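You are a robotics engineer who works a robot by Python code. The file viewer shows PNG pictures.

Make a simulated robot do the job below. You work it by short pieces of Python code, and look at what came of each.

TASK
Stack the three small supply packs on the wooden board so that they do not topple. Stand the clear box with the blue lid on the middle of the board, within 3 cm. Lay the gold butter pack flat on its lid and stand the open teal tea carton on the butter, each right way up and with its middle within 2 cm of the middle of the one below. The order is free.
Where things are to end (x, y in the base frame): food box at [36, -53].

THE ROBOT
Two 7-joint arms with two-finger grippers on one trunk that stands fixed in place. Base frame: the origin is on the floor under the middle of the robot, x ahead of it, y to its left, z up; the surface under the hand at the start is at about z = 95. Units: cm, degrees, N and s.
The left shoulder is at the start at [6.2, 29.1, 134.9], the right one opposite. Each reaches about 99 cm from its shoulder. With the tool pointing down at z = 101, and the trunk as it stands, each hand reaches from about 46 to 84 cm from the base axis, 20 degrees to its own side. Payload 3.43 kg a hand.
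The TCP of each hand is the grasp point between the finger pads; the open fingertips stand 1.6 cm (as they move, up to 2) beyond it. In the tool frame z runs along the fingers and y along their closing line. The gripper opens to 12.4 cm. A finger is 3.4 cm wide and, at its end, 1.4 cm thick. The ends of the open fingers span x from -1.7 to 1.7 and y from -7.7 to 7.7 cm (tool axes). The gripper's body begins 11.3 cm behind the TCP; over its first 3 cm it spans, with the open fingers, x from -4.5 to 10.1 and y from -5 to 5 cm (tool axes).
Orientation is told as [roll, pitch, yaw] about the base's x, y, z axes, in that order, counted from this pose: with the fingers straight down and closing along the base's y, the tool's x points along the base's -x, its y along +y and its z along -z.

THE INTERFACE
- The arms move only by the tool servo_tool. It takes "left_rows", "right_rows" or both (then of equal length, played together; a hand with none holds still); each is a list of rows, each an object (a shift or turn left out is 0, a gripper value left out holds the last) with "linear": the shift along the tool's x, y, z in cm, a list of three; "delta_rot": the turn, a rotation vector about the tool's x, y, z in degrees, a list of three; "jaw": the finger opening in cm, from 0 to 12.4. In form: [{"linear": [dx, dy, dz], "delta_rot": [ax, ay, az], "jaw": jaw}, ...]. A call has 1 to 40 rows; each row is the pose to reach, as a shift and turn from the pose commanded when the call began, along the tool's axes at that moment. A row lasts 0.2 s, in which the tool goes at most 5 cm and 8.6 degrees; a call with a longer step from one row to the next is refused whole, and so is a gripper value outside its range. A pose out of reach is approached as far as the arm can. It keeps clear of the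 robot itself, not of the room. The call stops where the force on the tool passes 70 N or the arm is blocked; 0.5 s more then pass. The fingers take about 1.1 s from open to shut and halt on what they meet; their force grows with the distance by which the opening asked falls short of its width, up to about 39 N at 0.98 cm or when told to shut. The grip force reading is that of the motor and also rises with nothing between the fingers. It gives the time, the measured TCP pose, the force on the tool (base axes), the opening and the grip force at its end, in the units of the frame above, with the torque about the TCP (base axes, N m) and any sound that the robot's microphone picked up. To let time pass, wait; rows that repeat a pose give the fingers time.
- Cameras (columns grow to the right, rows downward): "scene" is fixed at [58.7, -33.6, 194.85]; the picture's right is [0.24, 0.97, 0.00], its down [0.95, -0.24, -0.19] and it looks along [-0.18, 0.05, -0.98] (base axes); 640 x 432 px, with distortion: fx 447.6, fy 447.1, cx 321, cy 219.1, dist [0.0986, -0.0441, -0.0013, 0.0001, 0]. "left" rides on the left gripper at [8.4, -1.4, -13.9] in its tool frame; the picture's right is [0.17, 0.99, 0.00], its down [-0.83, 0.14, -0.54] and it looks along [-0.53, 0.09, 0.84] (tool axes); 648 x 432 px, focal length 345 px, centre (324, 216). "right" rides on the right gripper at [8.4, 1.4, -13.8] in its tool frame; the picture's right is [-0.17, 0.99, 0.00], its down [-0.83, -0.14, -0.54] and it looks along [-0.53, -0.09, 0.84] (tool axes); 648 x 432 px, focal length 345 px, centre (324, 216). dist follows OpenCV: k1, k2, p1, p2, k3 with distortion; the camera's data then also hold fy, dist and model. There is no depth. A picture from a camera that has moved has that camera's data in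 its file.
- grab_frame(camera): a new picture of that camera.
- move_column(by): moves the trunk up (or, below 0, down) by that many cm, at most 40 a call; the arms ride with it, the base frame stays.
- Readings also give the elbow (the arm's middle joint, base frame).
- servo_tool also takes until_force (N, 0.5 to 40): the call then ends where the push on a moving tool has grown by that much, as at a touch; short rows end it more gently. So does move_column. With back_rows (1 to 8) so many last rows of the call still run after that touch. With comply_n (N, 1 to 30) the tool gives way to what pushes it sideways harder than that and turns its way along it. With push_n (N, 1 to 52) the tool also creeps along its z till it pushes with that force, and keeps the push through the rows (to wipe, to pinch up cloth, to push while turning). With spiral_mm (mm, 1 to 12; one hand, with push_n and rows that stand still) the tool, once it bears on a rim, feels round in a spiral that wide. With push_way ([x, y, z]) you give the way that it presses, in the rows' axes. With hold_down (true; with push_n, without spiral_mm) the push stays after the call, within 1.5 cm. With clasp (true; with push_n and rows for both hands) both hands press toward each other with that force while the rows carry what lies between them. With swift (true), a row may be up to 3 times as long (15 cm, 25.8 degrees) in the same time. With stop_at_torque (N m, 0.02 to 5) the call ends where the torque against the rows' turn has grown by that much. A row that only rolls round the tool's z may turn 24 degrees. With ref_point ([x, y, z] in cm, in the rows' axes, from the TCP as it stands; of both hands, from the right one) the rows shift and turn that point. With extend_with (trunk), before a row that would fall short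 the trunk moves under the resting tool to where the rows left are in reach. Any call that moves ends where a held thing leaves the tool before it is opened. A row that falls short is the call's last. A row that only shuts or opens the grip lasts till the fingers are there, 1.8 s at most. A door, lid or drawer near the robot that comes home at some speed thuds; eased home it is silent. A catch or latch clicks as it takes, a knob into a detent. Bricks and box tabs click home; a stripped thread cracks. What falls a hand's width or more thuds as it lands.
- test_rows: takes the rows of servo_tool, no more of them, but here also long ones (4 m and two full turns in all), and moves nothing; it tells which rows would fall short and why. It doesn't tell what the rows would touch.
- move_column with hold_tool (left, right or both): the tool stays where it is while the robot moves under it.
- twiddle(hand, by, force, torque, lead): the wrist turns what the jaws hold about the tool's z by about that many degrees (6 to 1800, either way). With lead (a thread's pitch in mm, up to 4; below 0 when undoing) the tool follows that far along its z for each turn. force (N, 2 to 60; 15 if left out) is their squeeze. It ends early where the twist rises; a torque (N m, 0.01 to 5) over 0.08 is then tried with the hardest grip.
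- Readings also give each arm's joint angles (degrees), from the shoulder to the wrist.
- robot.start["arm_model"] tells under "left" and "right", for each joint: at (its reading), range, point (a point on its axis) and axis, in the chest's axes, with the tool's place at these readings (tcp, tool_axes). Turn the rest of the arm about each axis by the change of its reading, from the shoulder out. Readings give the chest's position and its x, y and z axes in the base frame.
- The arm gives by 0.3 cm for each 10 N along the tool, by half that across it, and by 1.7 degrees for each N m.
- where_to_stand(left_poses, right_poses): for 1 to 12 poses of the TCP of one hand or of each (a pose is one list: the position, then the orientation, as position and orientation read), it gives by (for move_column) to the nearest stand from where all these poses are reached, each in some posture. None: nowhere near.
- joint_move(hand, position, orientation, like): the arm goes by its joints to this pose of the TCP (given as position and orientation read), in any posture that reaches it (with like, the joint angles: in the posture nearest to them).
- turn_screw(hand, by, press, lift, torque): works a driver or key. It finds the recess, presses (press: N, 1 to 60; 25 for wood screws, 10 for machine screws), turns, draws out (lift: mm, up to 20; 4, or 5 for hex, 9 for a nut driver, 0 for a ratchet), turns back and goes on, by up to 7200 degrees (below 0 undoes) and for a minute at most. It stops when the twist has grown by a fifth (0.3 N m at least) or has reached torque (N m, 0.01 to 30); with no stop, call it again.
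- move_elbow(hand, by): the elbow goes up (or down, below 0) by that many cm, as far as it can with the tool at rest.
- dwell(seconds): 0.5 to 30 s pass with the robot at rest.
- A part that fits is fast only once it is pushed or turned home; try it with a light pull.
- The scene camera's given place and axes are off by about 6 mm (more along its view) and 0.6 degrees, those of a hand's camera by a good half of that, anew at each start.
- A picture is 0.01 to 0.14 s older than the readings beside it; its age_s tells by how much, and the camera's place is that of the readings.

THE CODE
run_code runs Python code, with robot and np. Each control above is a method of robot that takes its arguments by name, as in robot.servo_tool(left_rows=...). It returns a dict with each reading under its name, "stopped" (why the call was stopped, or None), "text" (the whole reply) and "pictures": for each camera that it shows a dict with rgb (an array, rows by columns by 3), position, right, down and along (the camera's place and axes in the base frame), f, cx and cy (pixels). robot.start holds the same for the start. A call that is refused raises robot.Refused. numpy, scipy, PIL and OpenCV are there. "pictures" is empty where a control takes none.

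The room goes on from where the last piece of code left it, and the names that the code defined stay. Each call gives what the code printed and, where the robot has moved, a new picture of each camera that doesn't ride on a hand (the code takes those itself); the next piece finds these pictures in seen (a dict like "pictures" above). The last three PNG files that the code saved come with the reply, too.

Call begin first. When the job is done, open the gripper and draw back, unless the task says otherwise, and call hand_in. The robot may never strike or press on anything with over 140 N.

Request:
begin()

```text
The code runs in /workdir/runs/start0.
time: 0.0
left_position: [43.28, -2.81, 116.65]
left_orientation: [0.0, 0.0, 0.0]
left_contact_force: [-0.3, -0.4, -0.5]
left_moment: [0.01, 0.02, -0.02]
left_width: 12.41
left_grip_force: 0.0
left_joint angles: [147.5, -1.7, -105.1, 102.5, -66.2, 30.5, -164.0]
left_elbow: [38.07, 24.75, 155.67]
right_position: [35.32, -47.43, 124.47]
right_orientation: [0.0, 0.0, 0.0]
right_contact_force: [0.1, 0.0, -0.5]
right_moment: [0.01, 0.03, 0.0]
right_width: 12.41
right_grip_force: 0.1
right_joint angles: [26.0, 132.3, 8.1, 128.7, -67.8, 38.8, 138.5]
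right_elbow: [7.75, -57.17, 161.15]
trunk travel left (down, up): [-50.0, 9.1]
chest position: [4.54, -0.01, 135.68]
chest axes: [[0.9226, 0.0, -0.3857], [0.0, 1.0, 0.0], [0.3857, 0.0, 0.9226]]
at 0 s; pictures: scene
```

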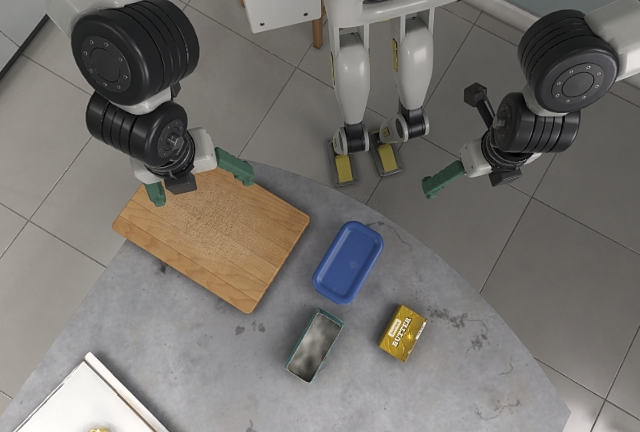

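```python
import numpy as np, cv2
from PIL import Image
print(robot.start.keys())
print(robot.start['arm_model'])
pics={}
for c in ['scene','left','right']:
    r=robot.grab_frame(camera=c)
    p=r['pictures'][c]; pics[c]=p
    print(c,{k:v for k,v in p.items() if k!='rgb'})
Image.fromarray(pics['scene']['rgb']).resize((1600,1080),Image.LANCZOS).save('scene.png')
Image.fromarray(pics['left']['rgb']).save('left.png')
Image.fromarray(pics['right']['rgb']).save('right.png')
```

```text
dict_keys(['stopped', 'text', 'time', 'left_position', 'left_orientation', 'left_contact_force', 'left_moment', 'left_width', 'left_grip_force', 'left_joint angles', 'left_elbow', 'right_position', 'right_orientation', 'right_contact_force', 'right_moment', 'right_width', 'right_grip_force', 'right_joint angles', 'right_elbow', 'trunk travel left (down, up)', 'chest position', 'chest axes', 'pictures', 'arm_model'])
{'left': {'at': [147.45, -1.72, -105.15, 102.45, -66.18, 30.47, -164.02], 'range': [[-66.0, 170.0], [-23.0, 147.0], [-147.0, 147.0], [2.0, 144.0], [-84.0, 84.0], [-115.0, 115.0], [-172.0, 172.0]], 'point': [[2.0, 21.6, 0.0], [2.0, 29.1, 0.0], [8.21, 28.75, 9.73], [23.35, 24.85, 31.89], [27.49, -1.64, 25.0], [33.76, -2.76, 20.12], [35.88, -2.75, 15.05]], 'axis': [[0.0, -1.0, 0.0], [-0.843, 0.0, 0.538], [-0.5377, 0.03, -0.8426], [0.8179, 0.2612, -0.5127], [-0.5692, 0.2373, -0.7872], [0.2536, 0.9614, 0.1065], [-0.3855, -0.0005, 0.9227]], 'slides': [False, False, False, False, False, False, False], 'tcp': [43.21, -2.74, -2.49], 'tool_axes': [[-0.9227, -0.0003, -0.3855], [-0.0004, 1.0, 0.0004], [0.3855, 0.0005, -0.9227]]}, 'right': {'at': [26.05, 132.33, 8.12, 128.67, -67.84, 38.75, 138.46], 'range': [[-66.0, 170.0], [-23.0, 147.0], [-147.0, 147.0], [2.0, 144.0], [-84.0, 84.0], [-115.0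, 115.0], [-172.0, 172.0]], 'point': [[2.0, -21.61, 0.0], [2.0, -29.1, 0.0], [-1.41, -37.63, 6.98], [-6.67, -57.24, 24.98], [17.47, -44.16, 28.51], [23.35, -47.49, 24.19], [25.48, -47.49, 19.11]], 'axis': [[0.0, -1.0, 0.0], [-0.8984, 0.0, -0.4391], [-0.2957, -0.7392, 0.6051], [-0.4483, 0.6667, 0.5954], [0.2962, -0.5177, 0.8026], [0.612, 0.748, 0.2567], [0.3865, 0.0003, -0.9223]], 'slides': [False, False, False, False, False, False, False], 'tcp': [32.82, -47.48, 1.59], 'tool_axes': [[-0.9223, 0.0007, -0.3865], [0.0005, 1.0, 0.0005], [0.3865, 0.0003, -0.9223]]}}
scene {'position': array([ 58.7 , -33.6 , 194.85]), 'right': array([0.245 , 0.9695, 0.    ]), 'down': array([ 0.9525, -0.2407, -0.1866]), 'along': array([-0.1809,  0.0457, -0.9824]), 'f': 447.6, 'cx': 321.0, 'cy': 219.1, 'fy': 447.1, 'dist': array([ 0.0986, -0.0441, -0.0013,  0.0001,  0.    ]), 'model': 'radial', 'age_s': 0.025}
left {'position': array([ 35.03,  -4.02, 130.42]), 'right': array([-0.1651,  0.9862, -0.0016]), 'down': array([0.8308, 0.14  , 0.5387]), 'along': array([ 0.5315,  0.0877, -0.8426]), 'f': 345.2, 'cx': 324.0, 'cy': 216.0, 'age_s': 0.026}
right {'position': array([ 26.81, -46.03, 138.55]), 'right': array([0.1668, 0.986 , 0.0017]), 'down': array([ 0.829 , -0.1412,  0.5411]), 'along': array([ 0.5338, -0.0889, -0.841 ]), 'f': 345.2, 'cx': 324.0, 'cy': 216.0, 'age_s': 0.017}
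at 0 s; pictures: scene.png, left.png, right.png
```

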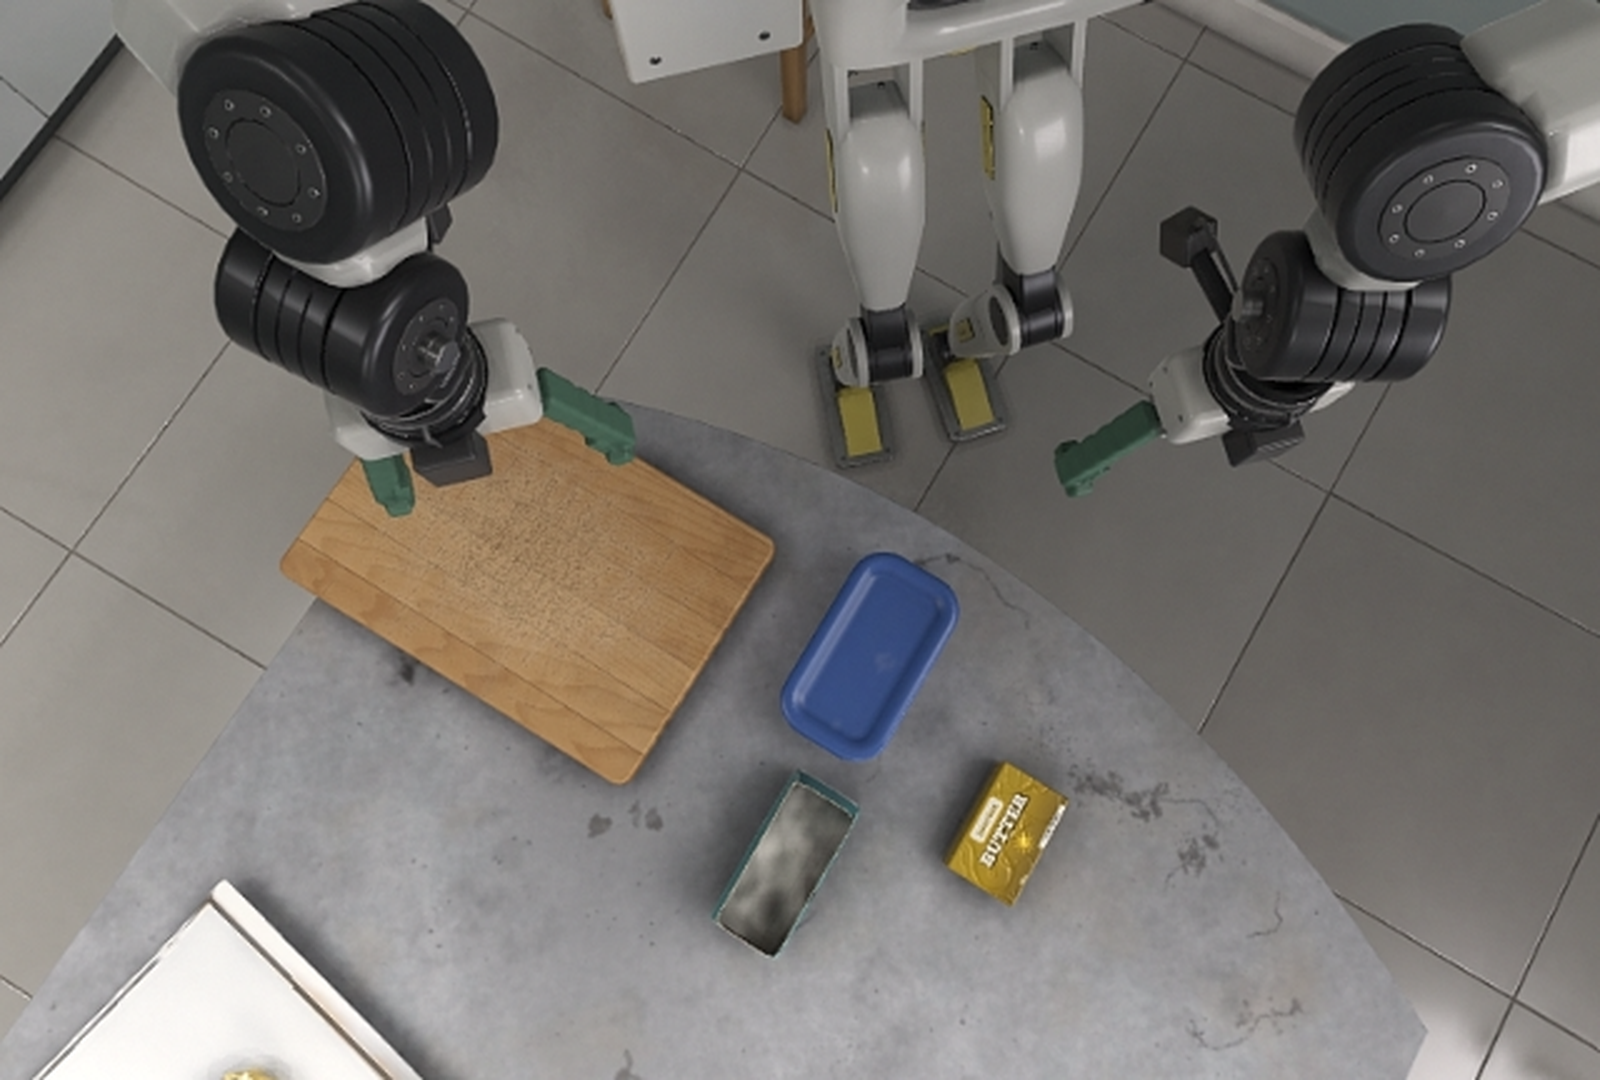

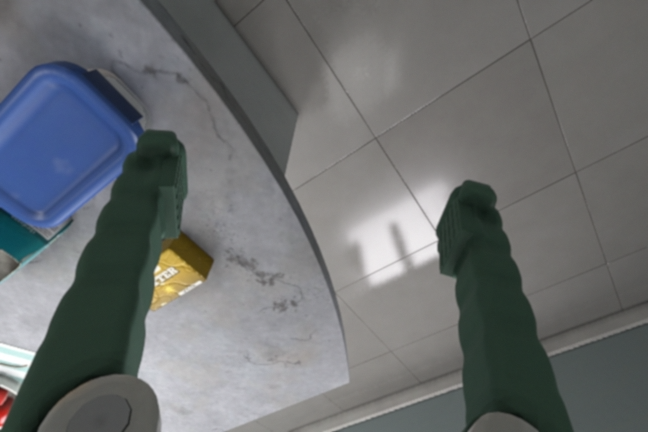

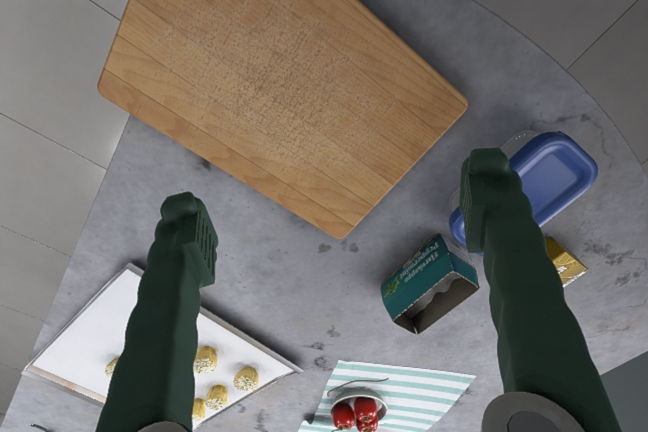

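```python
from scipy.spatial.transform import Rotation as Rot
def ray(p,u,v):
    if 'dist' in p:
        K=np.array([[p['f'],0,p['cx']],[0,p.get('fy',p['f']),p['cy']],[0,0,1]])
        x,y=cv2.undistortPoints(np.array([[[u,v]]],float),K,np.array(p['dist'],float))[0,0]
    else:
        x=(u-p['cx'])/p['f'];y=(v-p['cy'])/p['f']
    d=x*np.array(p['right'])+y*np.array(p['down'])+np.array(p['along'])
    return np.array(p['position'],float),d/np.linalg.norm(d)
def onz(p,u,v,z):
    o,d=ray(p,u,v); return o+d*(z-o[2])/d[2]
def proj(p,P):
    P=np.array(P,float)-np.array(p['position'])
    c=np.array([P@p['right'],P@p['down'],P@p['along']])
    if 'dist' in p:
        K=np.array([[p['f'],0,p['cx']],[0,p.get('fy',p['f']),p['cy']],[0,0,1]])
        return cv2.projectPoints(c[None],np.zeros(3),np.zeros(3),K,np.array(p['dist'],float))[0][0,0]
    return np.array([p['cx']+p['f']*c[0]/c[2],p['cy']+p['f']*c[1]/c[2]])
def tri(obs):
    A=np.zeros((3,3));b=np.zeros(3);rs=[]
    for p,u,v in obs:
        o,d=ray(p,u,v);M=np.eye(3)-np.outer(d,d);A+=M;b+=M@o;rs.append((o,M))
    X=np.linalg.solve(A,b)
    return X.round(2),[round(float(np.linalg.norm(M@(X-o))),2) for o,M in rs]
def crop(p,box,name,s=6,step=10,pts=None):
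    x0,y0,x1,y1=box
    im=Image.fromarray(p['rgb']).crop(box).resize(((x1-x0)*s,(y1-y0)*s),Image.BICUBIC)
    a=np.array(im)
    for x in range((x0//step+1)*step,x1,step):
        X=int((x-x0+0.5)*s);cv2.line(a,(X,0),(X,8),(255,0,0),1);cv2.putText(a,str(x),(X-12,20),0,0.38,(255,255,0),1)
    for y in range((y0//step+1)*step,y1,step):
        Y=int((y-y0+0.5)*s);cv2.line(a,(0,Y),(8,Y),(255,0,0),1);cv2.putText(a,str(y),(10,Y+4),0,0.38,(255,255,0),1)
    if pts is not None:
        for P in pts:
            u,v=proj(p,P); cv2.circle(a,(int((u-x0+.5)*s),int((v-y0+.5)*s)),3,(255,0,255),-1)
    Image.fromarray(a).save(name)
crop(pics['scene'],(270,205,440,395),'a.png',6)
crop(pics['right'],(360,110,620,350),'b.png',5)
crop(pics['left'],(0,40,230,320),'c.png',4)
S=pics['scene'];Rr=pics['right']
for a,b in [((310.5,218),(469,104)),((249.5,315),(342,240)),((110.5,227),(96,90))]:
    print(tri([(S,*a),(Rr,*b)]))
```

```text
(array([ 40.1 , -31.29,  98.21]), [0.01, 0.01])
(array([ 57.1 , -48.56,  98.05]), [0.15, 0.15])
(array([ 31.48, -73.46,  97.54]), [0.25, 0.25])
at 0 s; pictures: a.png, b.png, c.png
```

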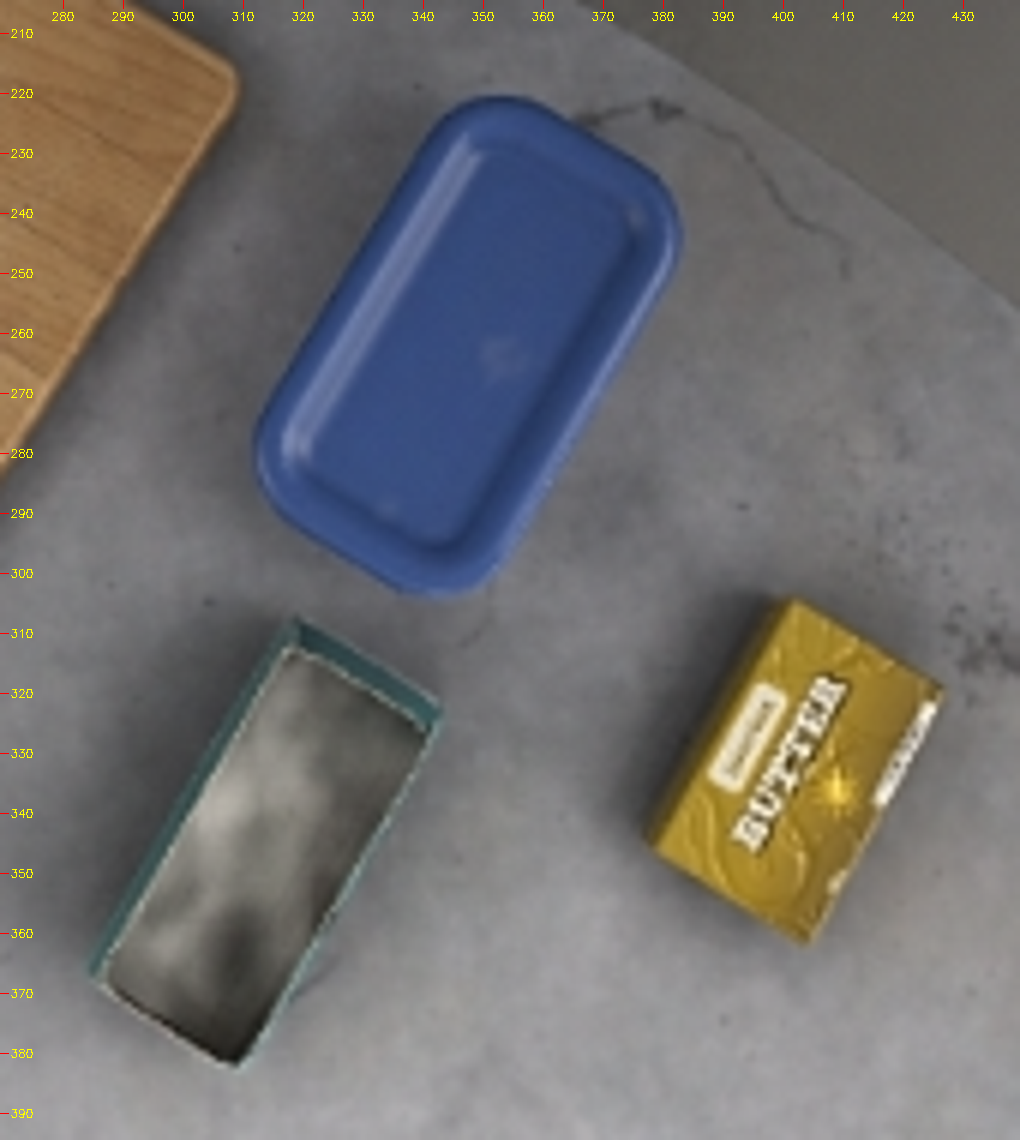

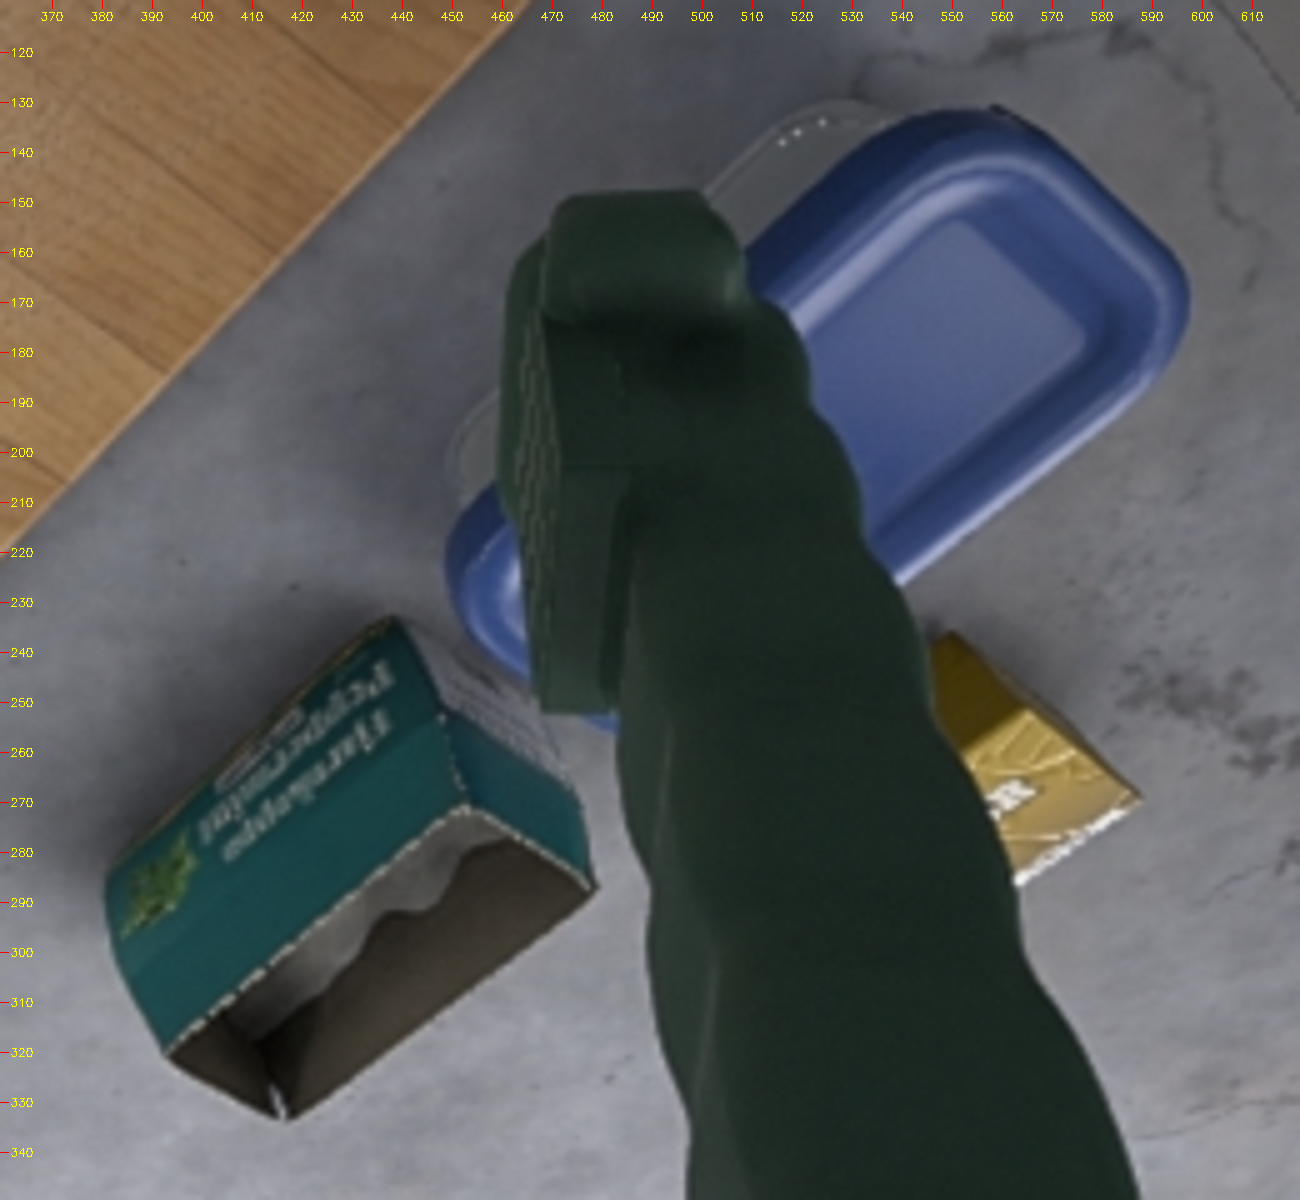

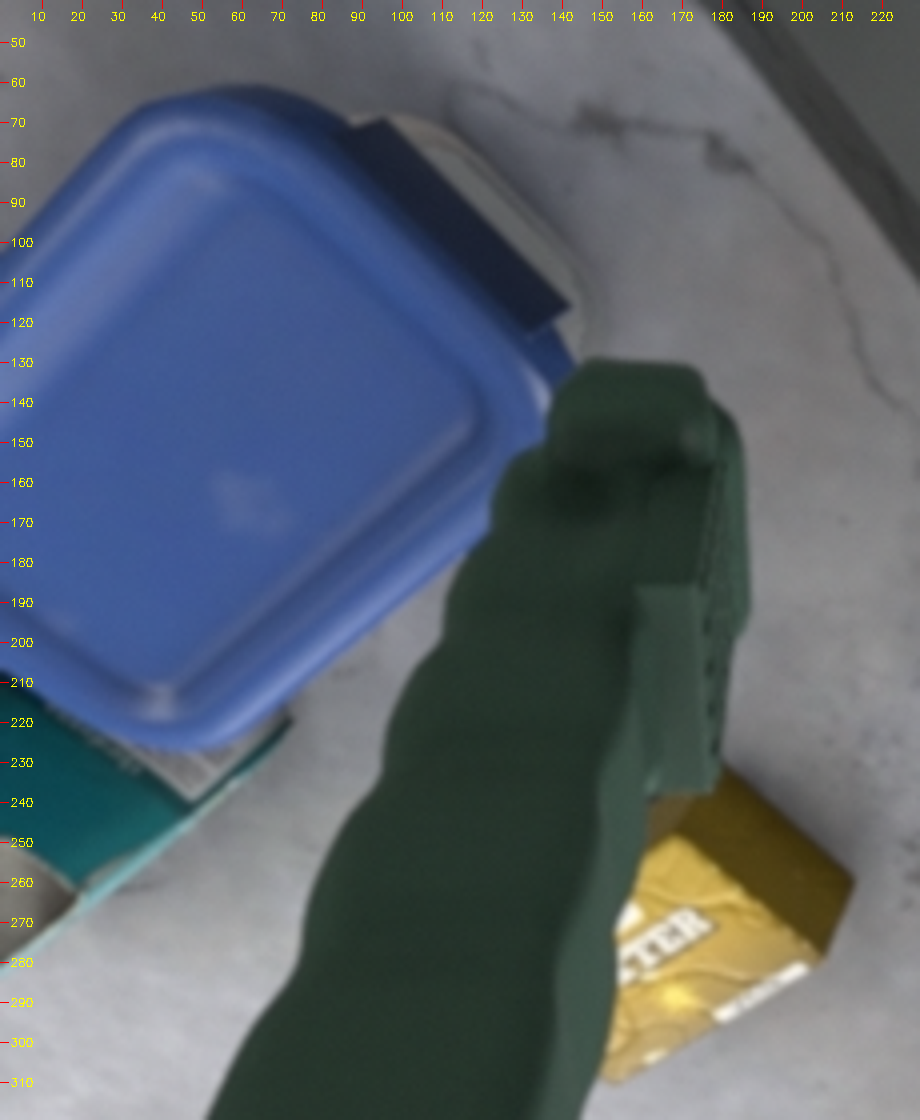

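```python
L=pics['left']
print('tea top')
for a,b in [((317.7,312),(452,271)),((341.5,326.5),(479,287)),((309,382.5),(416.5,333.5)),((286,368.5),(392.5,320.5))]:
    print(tri([(S,*a),(Rr,*b)]))
print('tea bottom', onz(Rr,438.5,233,95),onz(Rr,381,284,95))
print('butter')
print(tri([(S,402,304.5),(Rr,565.5,251.5),(L,168.5,248.5)]))
print(tri([(S,427,319.5),(Rr,588,269.5),(L,205.5,279.5)]))
print(tri([(S,404.5,362),(L,153,311)]))
print('butter bottom',tri([(Rr,549.5,236),(L,180,231)]), onz(L,213,260,95))
print('crack',tri([(S,380,222.5),(Rr,585,117),(L,149,69)]))
print('spot lid',tri([(S,353.5,264),(L,61,166)]))
for z in [100,102,104]:
    print(z,[onz(S,*a,z).round(1) for a in [(347.5,262.3),(328,250),(367,274),(368,226),(327,298)]])
```

```text
tea top
(array([ 59.97, -34.53, 104.22]), [0.08, 0.08])
(array([ 63.81, -30.68, 103.96]), [0.06, 0.06])
(array([ 72.29, -39.36, 103.88]), [0.05, 0.05])
(array([ 68.72, -42.92, 103.91]), [0.18, 0.18])
tea bottom [ 60.52194712 -33.65760148  95.        ] [ 69.7973453  -43.29553262  95.        ]
butter
(array([ 62.58, -17.37,  99.67]), [0.26, 0.54, 0.75])
(array([ 66.76, -13.3 ,  99.59]), [0.23, 0.54, 0.72])
(array([ 73.73, -20.25,  98.79]), [0.4, 0.4])
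butter bottom (array([ 62.39, -17.5 ,  96.09]), [0.53, 0.53]) [ 66.65175346 -13.70919147  95.        ]
crack (array([ 43.89, -17.55,  98.15]), [1.21, 0.17, 1.2])
spot lid (array([ 52.14, -25.25, 101.59]), [0.34, 0.34])
100 [array([ 51.6, -26. , 100. ]), array([ 48.1, -29.4, 100. ]), array([ 55. , -22.7, 100. ]), array([ 45.2, -19.8, 100. ]), array([ 57.8, -32.1, 100. ])]
102 [array([ 51.8, -26.2, 102. ]), array([ 48.3, -29.5, 102. ]), array([ 55.1, -22.9, 102. ]), array([ 45.5, -20.1, 102. ]), array([ 57.8, -32.1, 102. ])]
104 [array([ 51.9, -26.4, 104. ]), array([ 48.5, -29.6, 104. ]), array([ 55.2, -23.2, 104. ]), array([ 45.7, -20.4, 104. ]), array([ 57.8, -32.1, 104. ])]
at 0 s; pictures: none, as the robot has not moved
```

```python
R0=np.diag([-1.,1,-1])
def Rm(o): return Rot.from_euler('xyz',o,degrees=True).as_matrix()@R0
state=dict(robot.start)
def upd(r):
    state.update({k:v for k,v in r.items() if k!='pictures'}); return r
def show(r,h='right'):
    print('t',r['time'],'stop',r['stopped'],'pos',r[h+'_position'],'ori',r[h+'_orientation'],'F',r[h+'_contact_force'],'M',r[h+'_moment'],'w',r[h+'_width'],'g',r[h+'_grip_force'])
def mkrows(h,pos,ori,step=3.0,astep=6.0,jaw=None,ease=True,frm=None):
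    p0=np.array(state[h+'_position'],float);Ra=Rm(state[h+'_orientation'])
    if frm is not None: p0=np.array(frm[0],float);Ra=Rm(frm[1])
    d=Ra.T@(np.array(pos,float)-p0)
    rv=np.zeros(3) if ori is None else Rot.from_matrix(Ra.T@Rm(ori)).as_rotvec(degrees=True)
    k=1.5 if ease else 1
    n=int(max(1,np.ceil(k*np.linalg.norm(d)/step),np.ceil(k*np.linalg.norm(rv)/astep)));n=min(n,40)
    rows=[]
    for i in range(1,n+1):
        s=i/n
        if ease: s=s*s*(3-2*s)
        row={'linear':(d*s).tolist(),'delta_rot':(rv*s).tolist()}
        if jaw is not None: row['jaw']=jaw
        rows.append(row)
    return rows
def go(pos,ori=None,h='right',step=3.0,astep=6.0,jaw=None,ease=True,**kw):
    rows=mkrows(h,pos,ori,step,astep,jaw,ease)
    r=upd(robot.servo_tool(**{h+'_rows':rows},**kw));show(r,h);return r
def test(pos,ori,h='right'):
    r=robot.test_rows(**{h+'_rows':mkrows(h,pos,ori)});print(r['text'])
def jaw(w,h='right',n=1):
    r=upd(robot.servo_tool(**{h+'_rows':[{'jaw':w}]*n}));show(r,h);return r
def snap(c,name=None,s=2):
    p=robot.grab_frame(camera=c)['pictures'][c]
    if name: Image.fromarray(p['rgb']).resize((p['rgb'].shape[1]*s,p['rgb'].shape[0]*s),Image.BICUBIC).save(name)
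    return p
for P in [(52,-26,118),(52,-26,99),(68,-19,97),(66,-37,100),(36,-53,100),(36,-53,120)]:
    print(P);test(P,[0,0,-44])
```

```text
(52, -26, 118)
right hand would fall short: row 7, 8, 9, 10, 11, 12, 13, 14 (row 7: joint 7 at its end (1 is at the shoulder); short by 1.5 cm and 2.0 degrees; another posture of the arm reaches the last pose; with extend_with the robot looks for a place from which the rows are in reach)
(52, -26, 99)
right hand would fall short: row 9, 10, 11, 12, 13, 14, 15, 16, 17, 18, 19 (row 9: joint 7 at its end (1 is at the shoulder); short by 2.5 cm and 3.0 degrees; another posture of the arm reaches the last pose; with extend_with the robot looks for a place from which the rows are in reach)
(68, -19, 97)
right hand would fall short: row 14, 15, 16, 17, 18, 19, 20, 21, 22, 23, 24, 25, 26 (row 14: joint 5, 7 at its end (1 is at the shoulder); short by 3.0 cm and 3.0 degrees; another posture of the arm reaches the last pose; with extend_with the robot looks for a place from which the rows are in reach)
(66, -37, 100)
every row is in reach
(36, -53, 100)
every row is in reach
(36, -53, 120)
every row is in reach
at 0 s; pictures: scene
```

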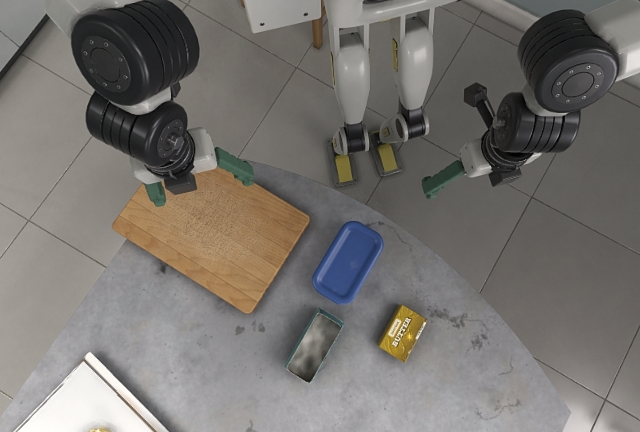

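```python
for P in [(52,-26,118),(52,-26,99),(68,-19,97),(68,-19,115),(66,-37,100),(36,-53,100),(36,-53,120)]:
    print(P);test(P,[0,0,136])
test((42,22,120),[0,0,0],'left')
print(robot.where_to_stand(right_poses=[[*P,0,0,136] for P in [(52,-26,118),(52,-26,99),(68,-19,97),(68,-19,115),(66,-37,100),(36,-53,100),(36,-53,120)]])['text'])
```

```text
(52, -26, 118)
every row is in reach
(52, -26, 99)
every row is in reach
(68, -19, 97)
right hand would fall short: row 23, 24, 25, 26, 27, 28, 29, 30, 31, 32, 33, 34 (row 23: joint 2, 5 at its end (1 is at the shoulder); short by 1.8 cm and 5.0 degrees; another posture of the arm reaches the last pose; with extend_with the robot looks for a place from which the rows are in reach)
(68, -19, 115)
right hand would fall short: row 22, 23, 24, 25, 26, 27, 28, 29, 30, 31, 32, 33, 34 (row 22: joint 2, 5 at its end (1 is at the shoulder); short by 2.0 cm and 6.0 degrees; another posture of the arm reaches the last pose; with extend_with the robot looks for a place from which the rows are in reach)
(66, -37, 100)
every row is in reach
(36, -53, 100)
every row is in reach
(36, -53, 120)
every row is in reach
left hand would fall short: row 11, 12, 13 (row 11: joint 1, 7 at its end (1 is at the shoulder); short by 0.9 cm and 1.0 degrees; the last pose is in reach with the trunk moved by -15.0 cm; with extend_with the robot looks for a place from which the rows are in reach)
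by: -10.0
at 0 s; pictures: scene
```

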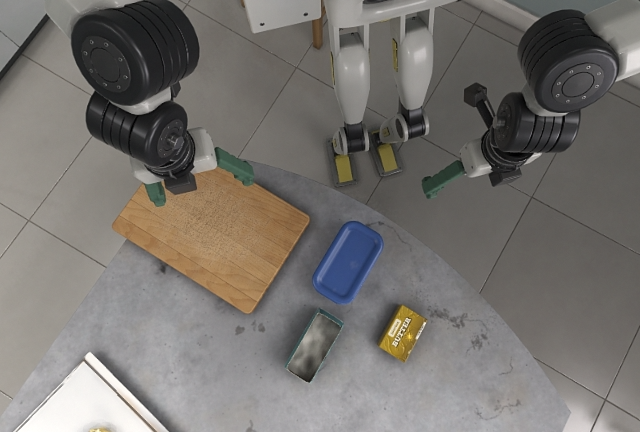

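```python
from scipy.optimize import least_squares
AM=robot.start['arm_model']
def fk(h,q,chest=None):
    m=AM[h];R=np.eye(3);t=np.zeros(3);pts=[]
    for i in range(7):
        a=np.array(m['axis'][i]);a=a/np.linalg.norm(a);p=np.array(m['point'][i])
        pts.append(R@p+t)
        Ri=Rot.from_rotvec(a*np.radians(q[i]-m['at'][i])).as_matrix()
        t=R@(p-Ri@p)+t;R=R@Ri
    C=np.array(state['chest axes']).T;c=np.array(state['chest position'])
    return C@(R@np.array(m['tcp'])+t)+c, C@R@np.array(m['tool_axes']).T, [C@p+c for p in pts]
print(fk('right',state['right_joint angles'])[:2])
def ik(h,pos,ori,q0):
    rg=np.array(AM[h]['range']);Rt=Rm(ori);mid=rg.mean(1);hw=(rg[:,1]-rg[:,0])/2
    def f(q):
        p,R,_=fk(h,q)
        return np.r_[p-pos,Rot.from_matrix(Rt.T@R).as_rotvec(degrees=True)*0.5,0.3*((q-mid)/hw)**3]
    s=least_squares(f,np.clip(q0,rg[:,0]+1,rg[:,1]-1),bounds=(rg[:,0],rg[:,1]),max_nfev=60)
    return s.x,np.linalg.norm(s.fun[:6])
rng=np.random.default_rng(0);rg=np.array(AM['right']['range'])
for P in [(68,-19,97),(36,-53,112)]:
  for yaw in [-44,136]:
    sols=[]
    for k in range(14):
        q,e=ik('right',np.array(P),[0,0,yaw],rng.uniform(rg[:,0],rg[:,1]))
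        if e<0.3 and not any(np.abs(q-s).max()<15 for s in sols): sols.append(q)
    for q in sols: print(P,yaw,q.round(0),'elbow',fk('right',q)[2][3].round(0))
for P,o in [((48,20,116),[0,0,0]),((50,22,116),[0,0,-25]),((50,22,116),[0,0,25])]: test(P,o,'left')
```

```text
(array([ 35.39744343, -47.45514566, 124.43511993]), array([[-9.99986908e-01,  7.42389608e-04, -9.18009199e-04],
       [ 7.86457415e-04,  9.99998540e-01,  1.72653245e-03],
       [ 9.19158275e-04,  1.69369710e-03, -9.99985528e-01]]))
(68, -19, 97) -44 [129. -23. 147.  65.  47.  33. -94.] elbow [ 42. -16. 142.]
(68, -19, 97) -44 [ 125.    7. -135.   63.  -55.   29. -165.] elbow [ 44. -32. 141.]
(68, -19, 97) 136 [129. -23. 147.  65.  47.  33.  86.] elbow [ 42. -16. 142.]
(68, -19, 97) 136 [  66.   -7.   -6.   71.   -1. -115. -126.] elbow [ 35. -24. 109.]
(68, -19, 97) 136 [ 120.   10. -122.   59.  -67.   21.    6.] elbow [ 45. -33. 138.]
(36, -53, 112) -44 [ 145.   -8.  105.  127.   63.   20. -166.] elbow [ 39. -27. 155.]
(36, -53, 112) 136 [147.  -8. 106. 127.  60.  20.  14.] elbow [ 39. -27. 156.]
(36, -53, 112) 136 [ 18. 125.  -7. 127. -59.  20.  -4.] elbow [ 11. -61. 156.]
left hand would fall short: row 10, 11, 12 (row 10: joint 1, 3, 7 at its end (1 is at the shoulder); short by 0.6 cm and 0.0 degrees; another posture of the arm reaches the last pose; with extend_with the robot looks for a place from which the rows are in reach)
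left hand would fall short: row 7, 8, 9, 10, 11, 12, 13 (row 7: joint 1, 7 at its end (1 is at the shoulder); short by 2.1 cm and 2.0 degrees; another posture of the arm reaches the last pose; with extend_with the robot looks for a place from which the rows are in reach)
every row is in reach
at 0 s; pictures: scene
```

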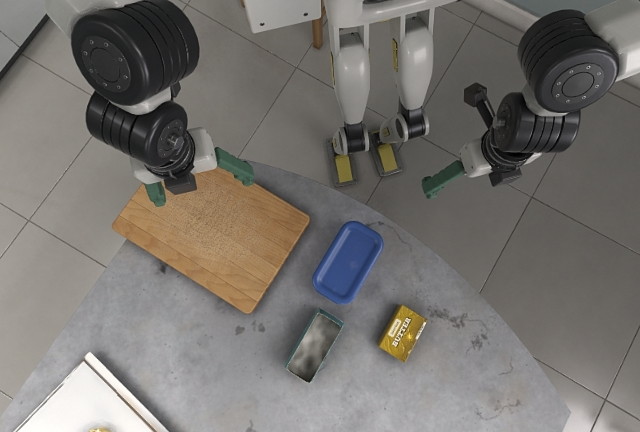

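```python
go((50,22,118),[0,0,25],'left')
go((44,-40,124),[0,0,136],astep=8)
p1=snap('right','r1.png')
go((54,-27,120),[0,0,136])
p2=snap('right','r2.png')
print(state['right_joint angles'],state['chest position'])
```

```text
t 3.0 stop None pos [49.86, 22.06, 118.08] ori [0.1, -0.1, 25.1] F [-0.1, 0.1, 0.0] M [0.02, 0.01, 0.05] w 12.41 g 0.1
t 8.6 stop None pos [44.01, -40.02, 124.04] ori [0.1, -0.1, 136.2] F [0.3, 0.3, -0.6] M [-0.01, 0.04, -0.01] w 12.41 g 0.1
t 10.7 stop None pos [54.16, -27.24, 119.8] ori [-0.1, 0.0, 135.6] F [0.2, -0.2, 0.2] M [0.0, 0.03, 0.01] w 12.41 g 0.0
[-30.8, 146.7, 65.2, 101.4, -80.7, 28.5, 18.2] [4.52, 0.04, 135.62]
at 11 s; pictures: scene, r1.png, r2.png
```

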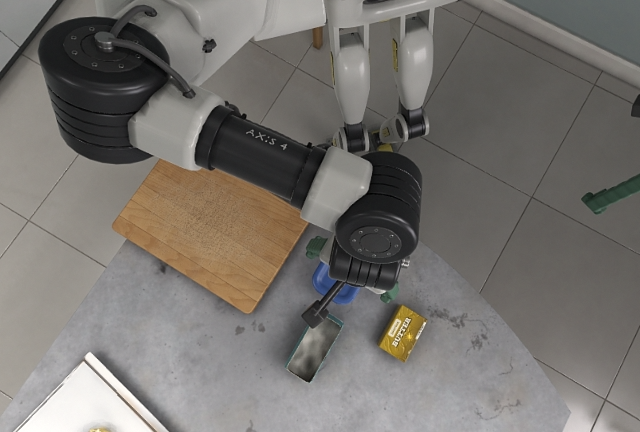

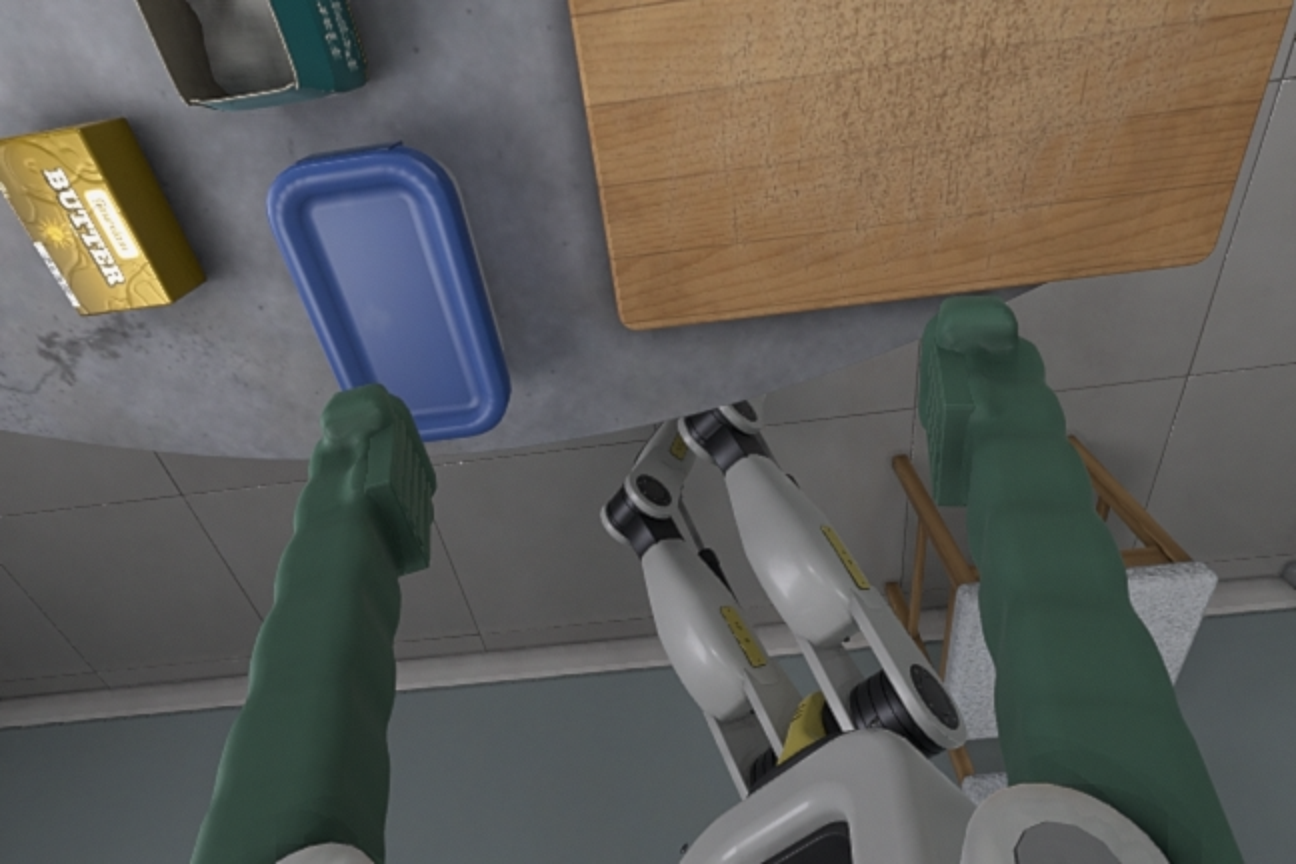

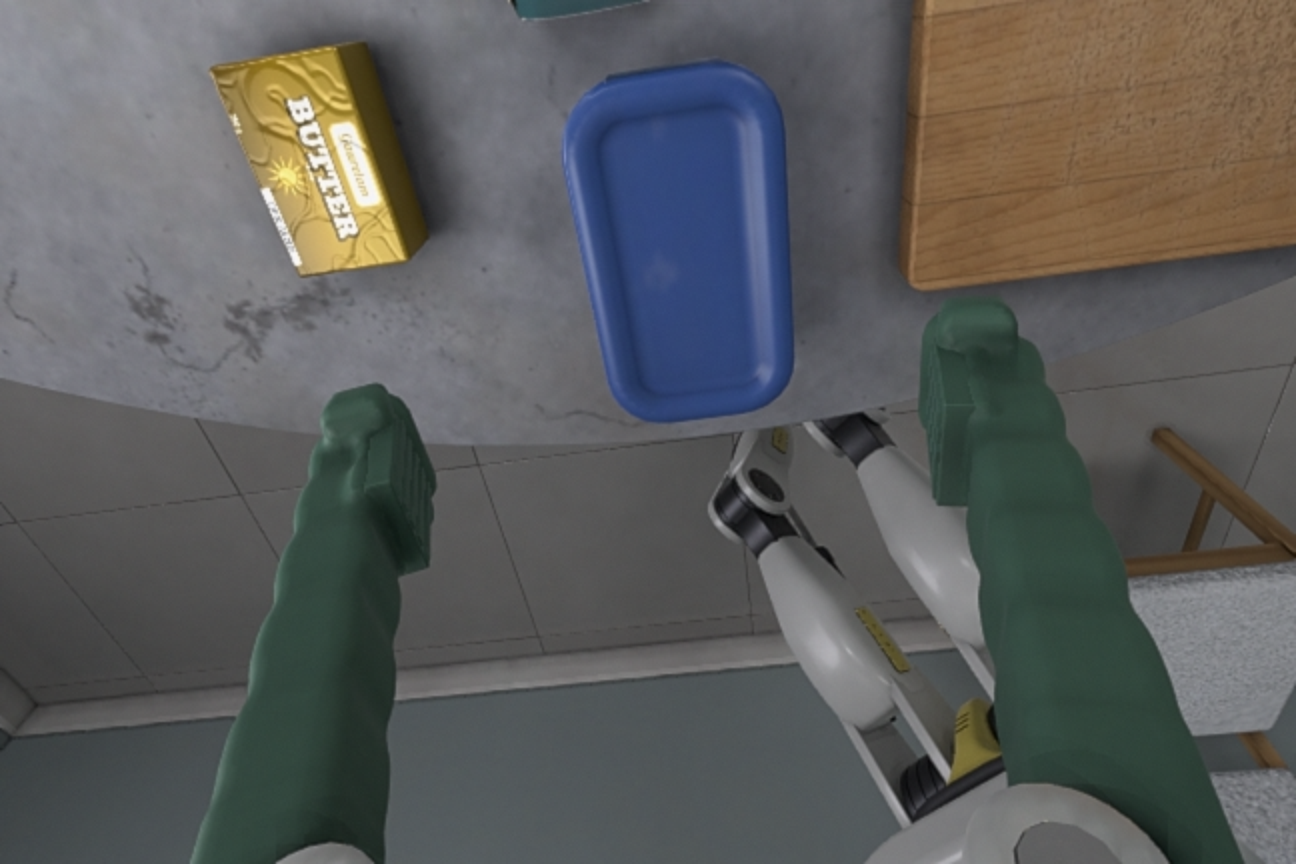

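```python
def h2(u,v): return ((u+.5)/2-.5,(v+.5)/2-.5)
print('butter top')
print(tri([(p1,*h2(171,303)),(p2,*h2(409,260)),(S,402,304.5),(Rr,565.5,251.5)]))
print(tri([(p1,*h2(80,315)),(p2,*h2(300,276)),(S,427,319.5),(Rr,588,269.5)]))
print(tri([(p1,*h2(78,126)),(p2,*h2(336,45))]))
print(tri([(p2,*h2(211,67)),(S,404.5,362),(L,153,311)]))
print('bottom',tri([(p1,*h2(206,279)),(p2,*h2(429,235)),(Rr,549.5,236)]),tri([(p1,*h2(125,118)),(p2,*h2(365,42))]))
print('spot',tri([(p1,*h2(380,318)),(p2,*h2(660,270)),(S,353.5,264),(L,61,166)]))
print('stain',tri([(p1,*h2(48,343)),(p2,*h2(150,305))]))
print('board',tri([(p1,*h2(626,326)),(p2,*h2(916,287)),(S,309,218.5),(Rr,467,104)]))
def bluemask(p):
    hsv=cv2.cvtColor(p['rgb'],cv2.COLOR_RGB2HSV)
    m=((hsv[...,0]>102)&(hsv[...,0]<125)&(hsv[...,1]>80)&(hsv[...,2]>40)).astype(np.uint8)
    cs,_=cv2.findContours(m,cv2.RETR_EXTERNAL,cv2.CHAIN_APPROX_NONE)
    return max(cs,key=cv2.contourArea)[:,0]
for z in [100,101,102,103]:
  for n,p in [('S',S),('p2',p2),('p1',p1)]:
    c=bluemask(p);P=np.array([onz(p,u,v,z)[:2] for u,v in c],np.float32)
    r=cv2.minAreaRect(P);print(z,n,np.round(r[0],2),np.round(r[1],2),round(r[2],1))
crop(p2,(260,10,420,230),'a.png',5)
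crop(p1,(110,50,280,240),'b.png',5)
```

```text
butter top
(array([ 62.46, -17.6 , 100.06]), [0.39, 0.36, 0.41, 0.37])
(array([ 66.62, -13.48,  99.89]), [0.38, 0.37, 0.38, 0.41])
(array([ 69.09, -24.43,  99.26]), [0.1, 0.1])
(array([ 73.54, -20.19,  98.88]), [0.23, 0.47, 0.37])
bottom (array([ 62.08, -18.26,  97.06]), [0.29, 0.07, 0.25]) (array([ 69.06, -24.28,  95.46]), [0.06, 0.06])
spot (array([ 52.04, -25.24, 101.61]), [0.18, 0.02, 0.42, 0.28])
stain (array([81.76, 15.09, 71.82]), [1.08, 1.08])
board (array([ 39.9 , -31.75,  98.59]), [0.35, 0.1, 0.32, 0.1])
100 S [ 51.47 -26.  ] [ 9.93 17.43] 44.9
100 p2 [ 50.71 -25.73] [10.34 18.08] 44.8
100 p1 [ 51.23 -25.29] [10.69 18.07] 44.8
101 S [ 51.55 -26.08] [ 9.82 17.25] 44.9
101 p2 [ 50.96 -25.97] [10.04 17.54] 44.8
101 p1 [ 51.17 -25.86] [10.4  17.59] 44.8
102 S [ 51.62 -26.16] [ 9.72 17.06] 44.9
102 p2 [ 51.21 -26.22] [ 9.73 17.01] 44.8
102 p1 [ 51.12 -26.43] [10.12 17.12] 44.8
103 S [ 51.7  -26.24] [ 9.61 16.88] 44.9
103 p2 [ 51.46 -26.47] [ 9.42 16.47] 44.8
103 p1 [ 51.06 -27.  ] [ 9.84 16.64] 44.8
at 11 s; pictures: a.png, b.png
```

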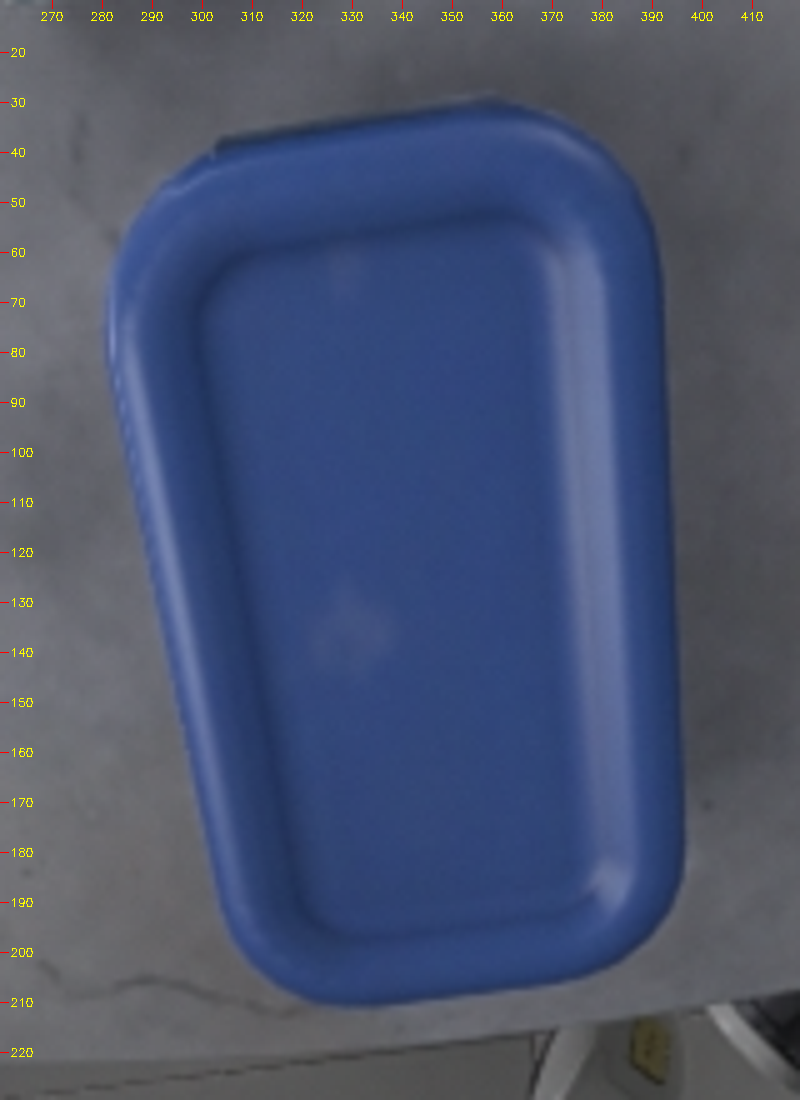

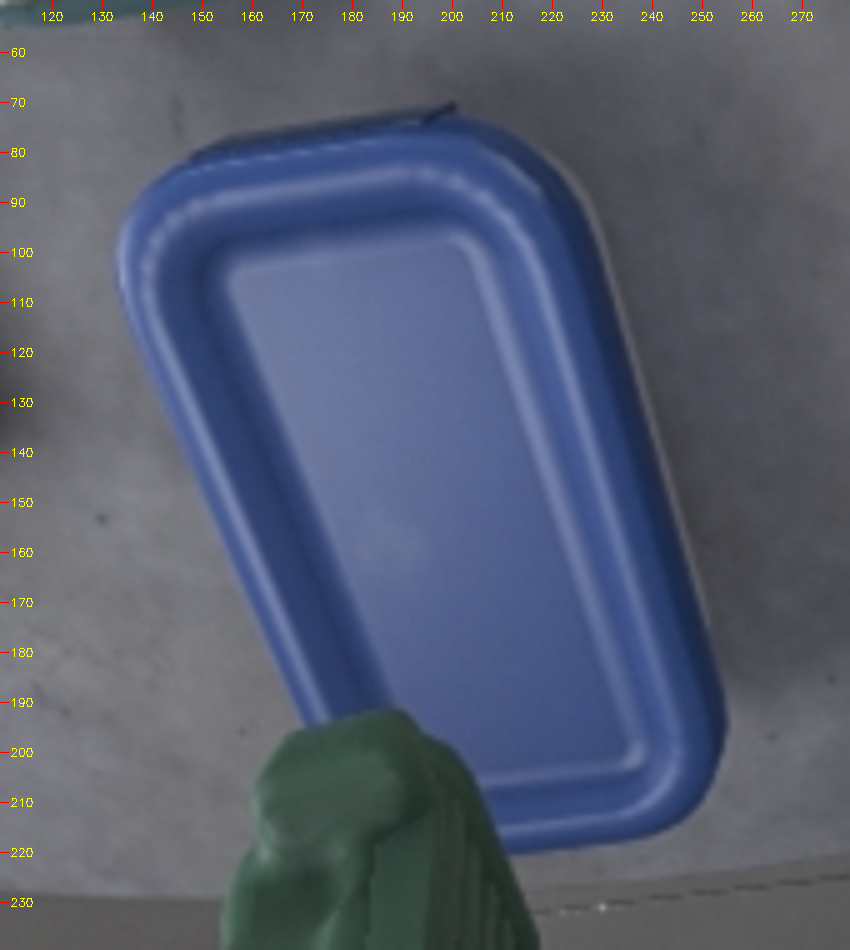

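```python
go((51.4,-26.2,107),[0,0,134.8],step=2.5)
p3=snap('right','r1.png')
for z in [101,102,103]:
    c=bluemask(p3);P=np.array([onz(p3,u,v,z)[:2] for u,v in c],np.float32)
    r=cv2.minAreaRect(P);print(z,np.round(r[0],2),np.round(r[1],2),round(r[2],1))
print(state['right_joint angles'])
```

```text
t 12.7 stop None pos [51.35, -25.96, 107.06] ori [0.1, 0.1, 135.2] F [0.0, 0.3, 0.1] M [0.0, 0.0, 0.01] w 12.41 g 0.0
101 [ 50.74 -25.76] [10.23 17.93] 44.8
102 [ 51.01 -26.12] [ 9.72 17.04] 44.8
103 [ 51.28 -26.47] [ 9.21 16.15] 44.8
[-40.8, 145.9, 59.2, 111.2, -68.2, 15.0, 28.9]
at 13 s; pictures: scene, r1.png
```

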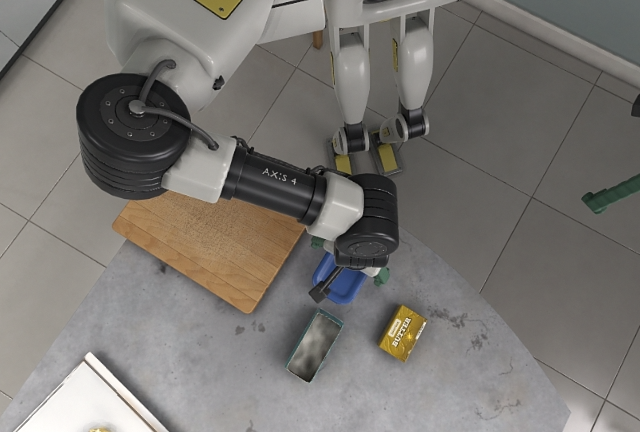

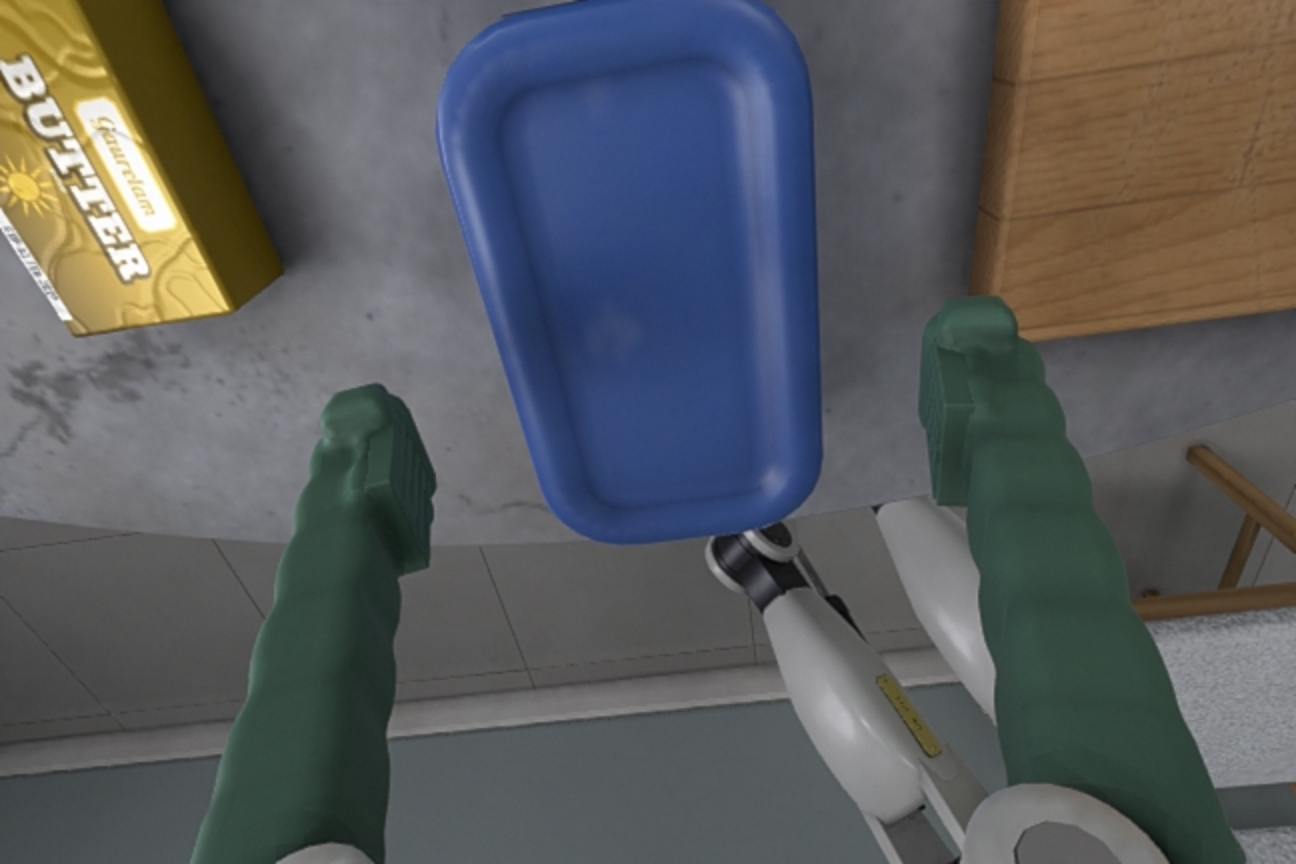

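```python
go((51.25,-26.15,100.3),[0,0,134.8],step=1.5,until_force=6)
p4=snap('right','r1.png')
```

```text
t 15.9 stop None pos [51.21, -26.31, 100.32] ori [0.0, -0.1, 134.6] F [0.7, -0.3, -0.8] M [0.03, -0.01, 0.02] w 12.41 g 0.0
at 16 s; pictures: scene, r1.png
```

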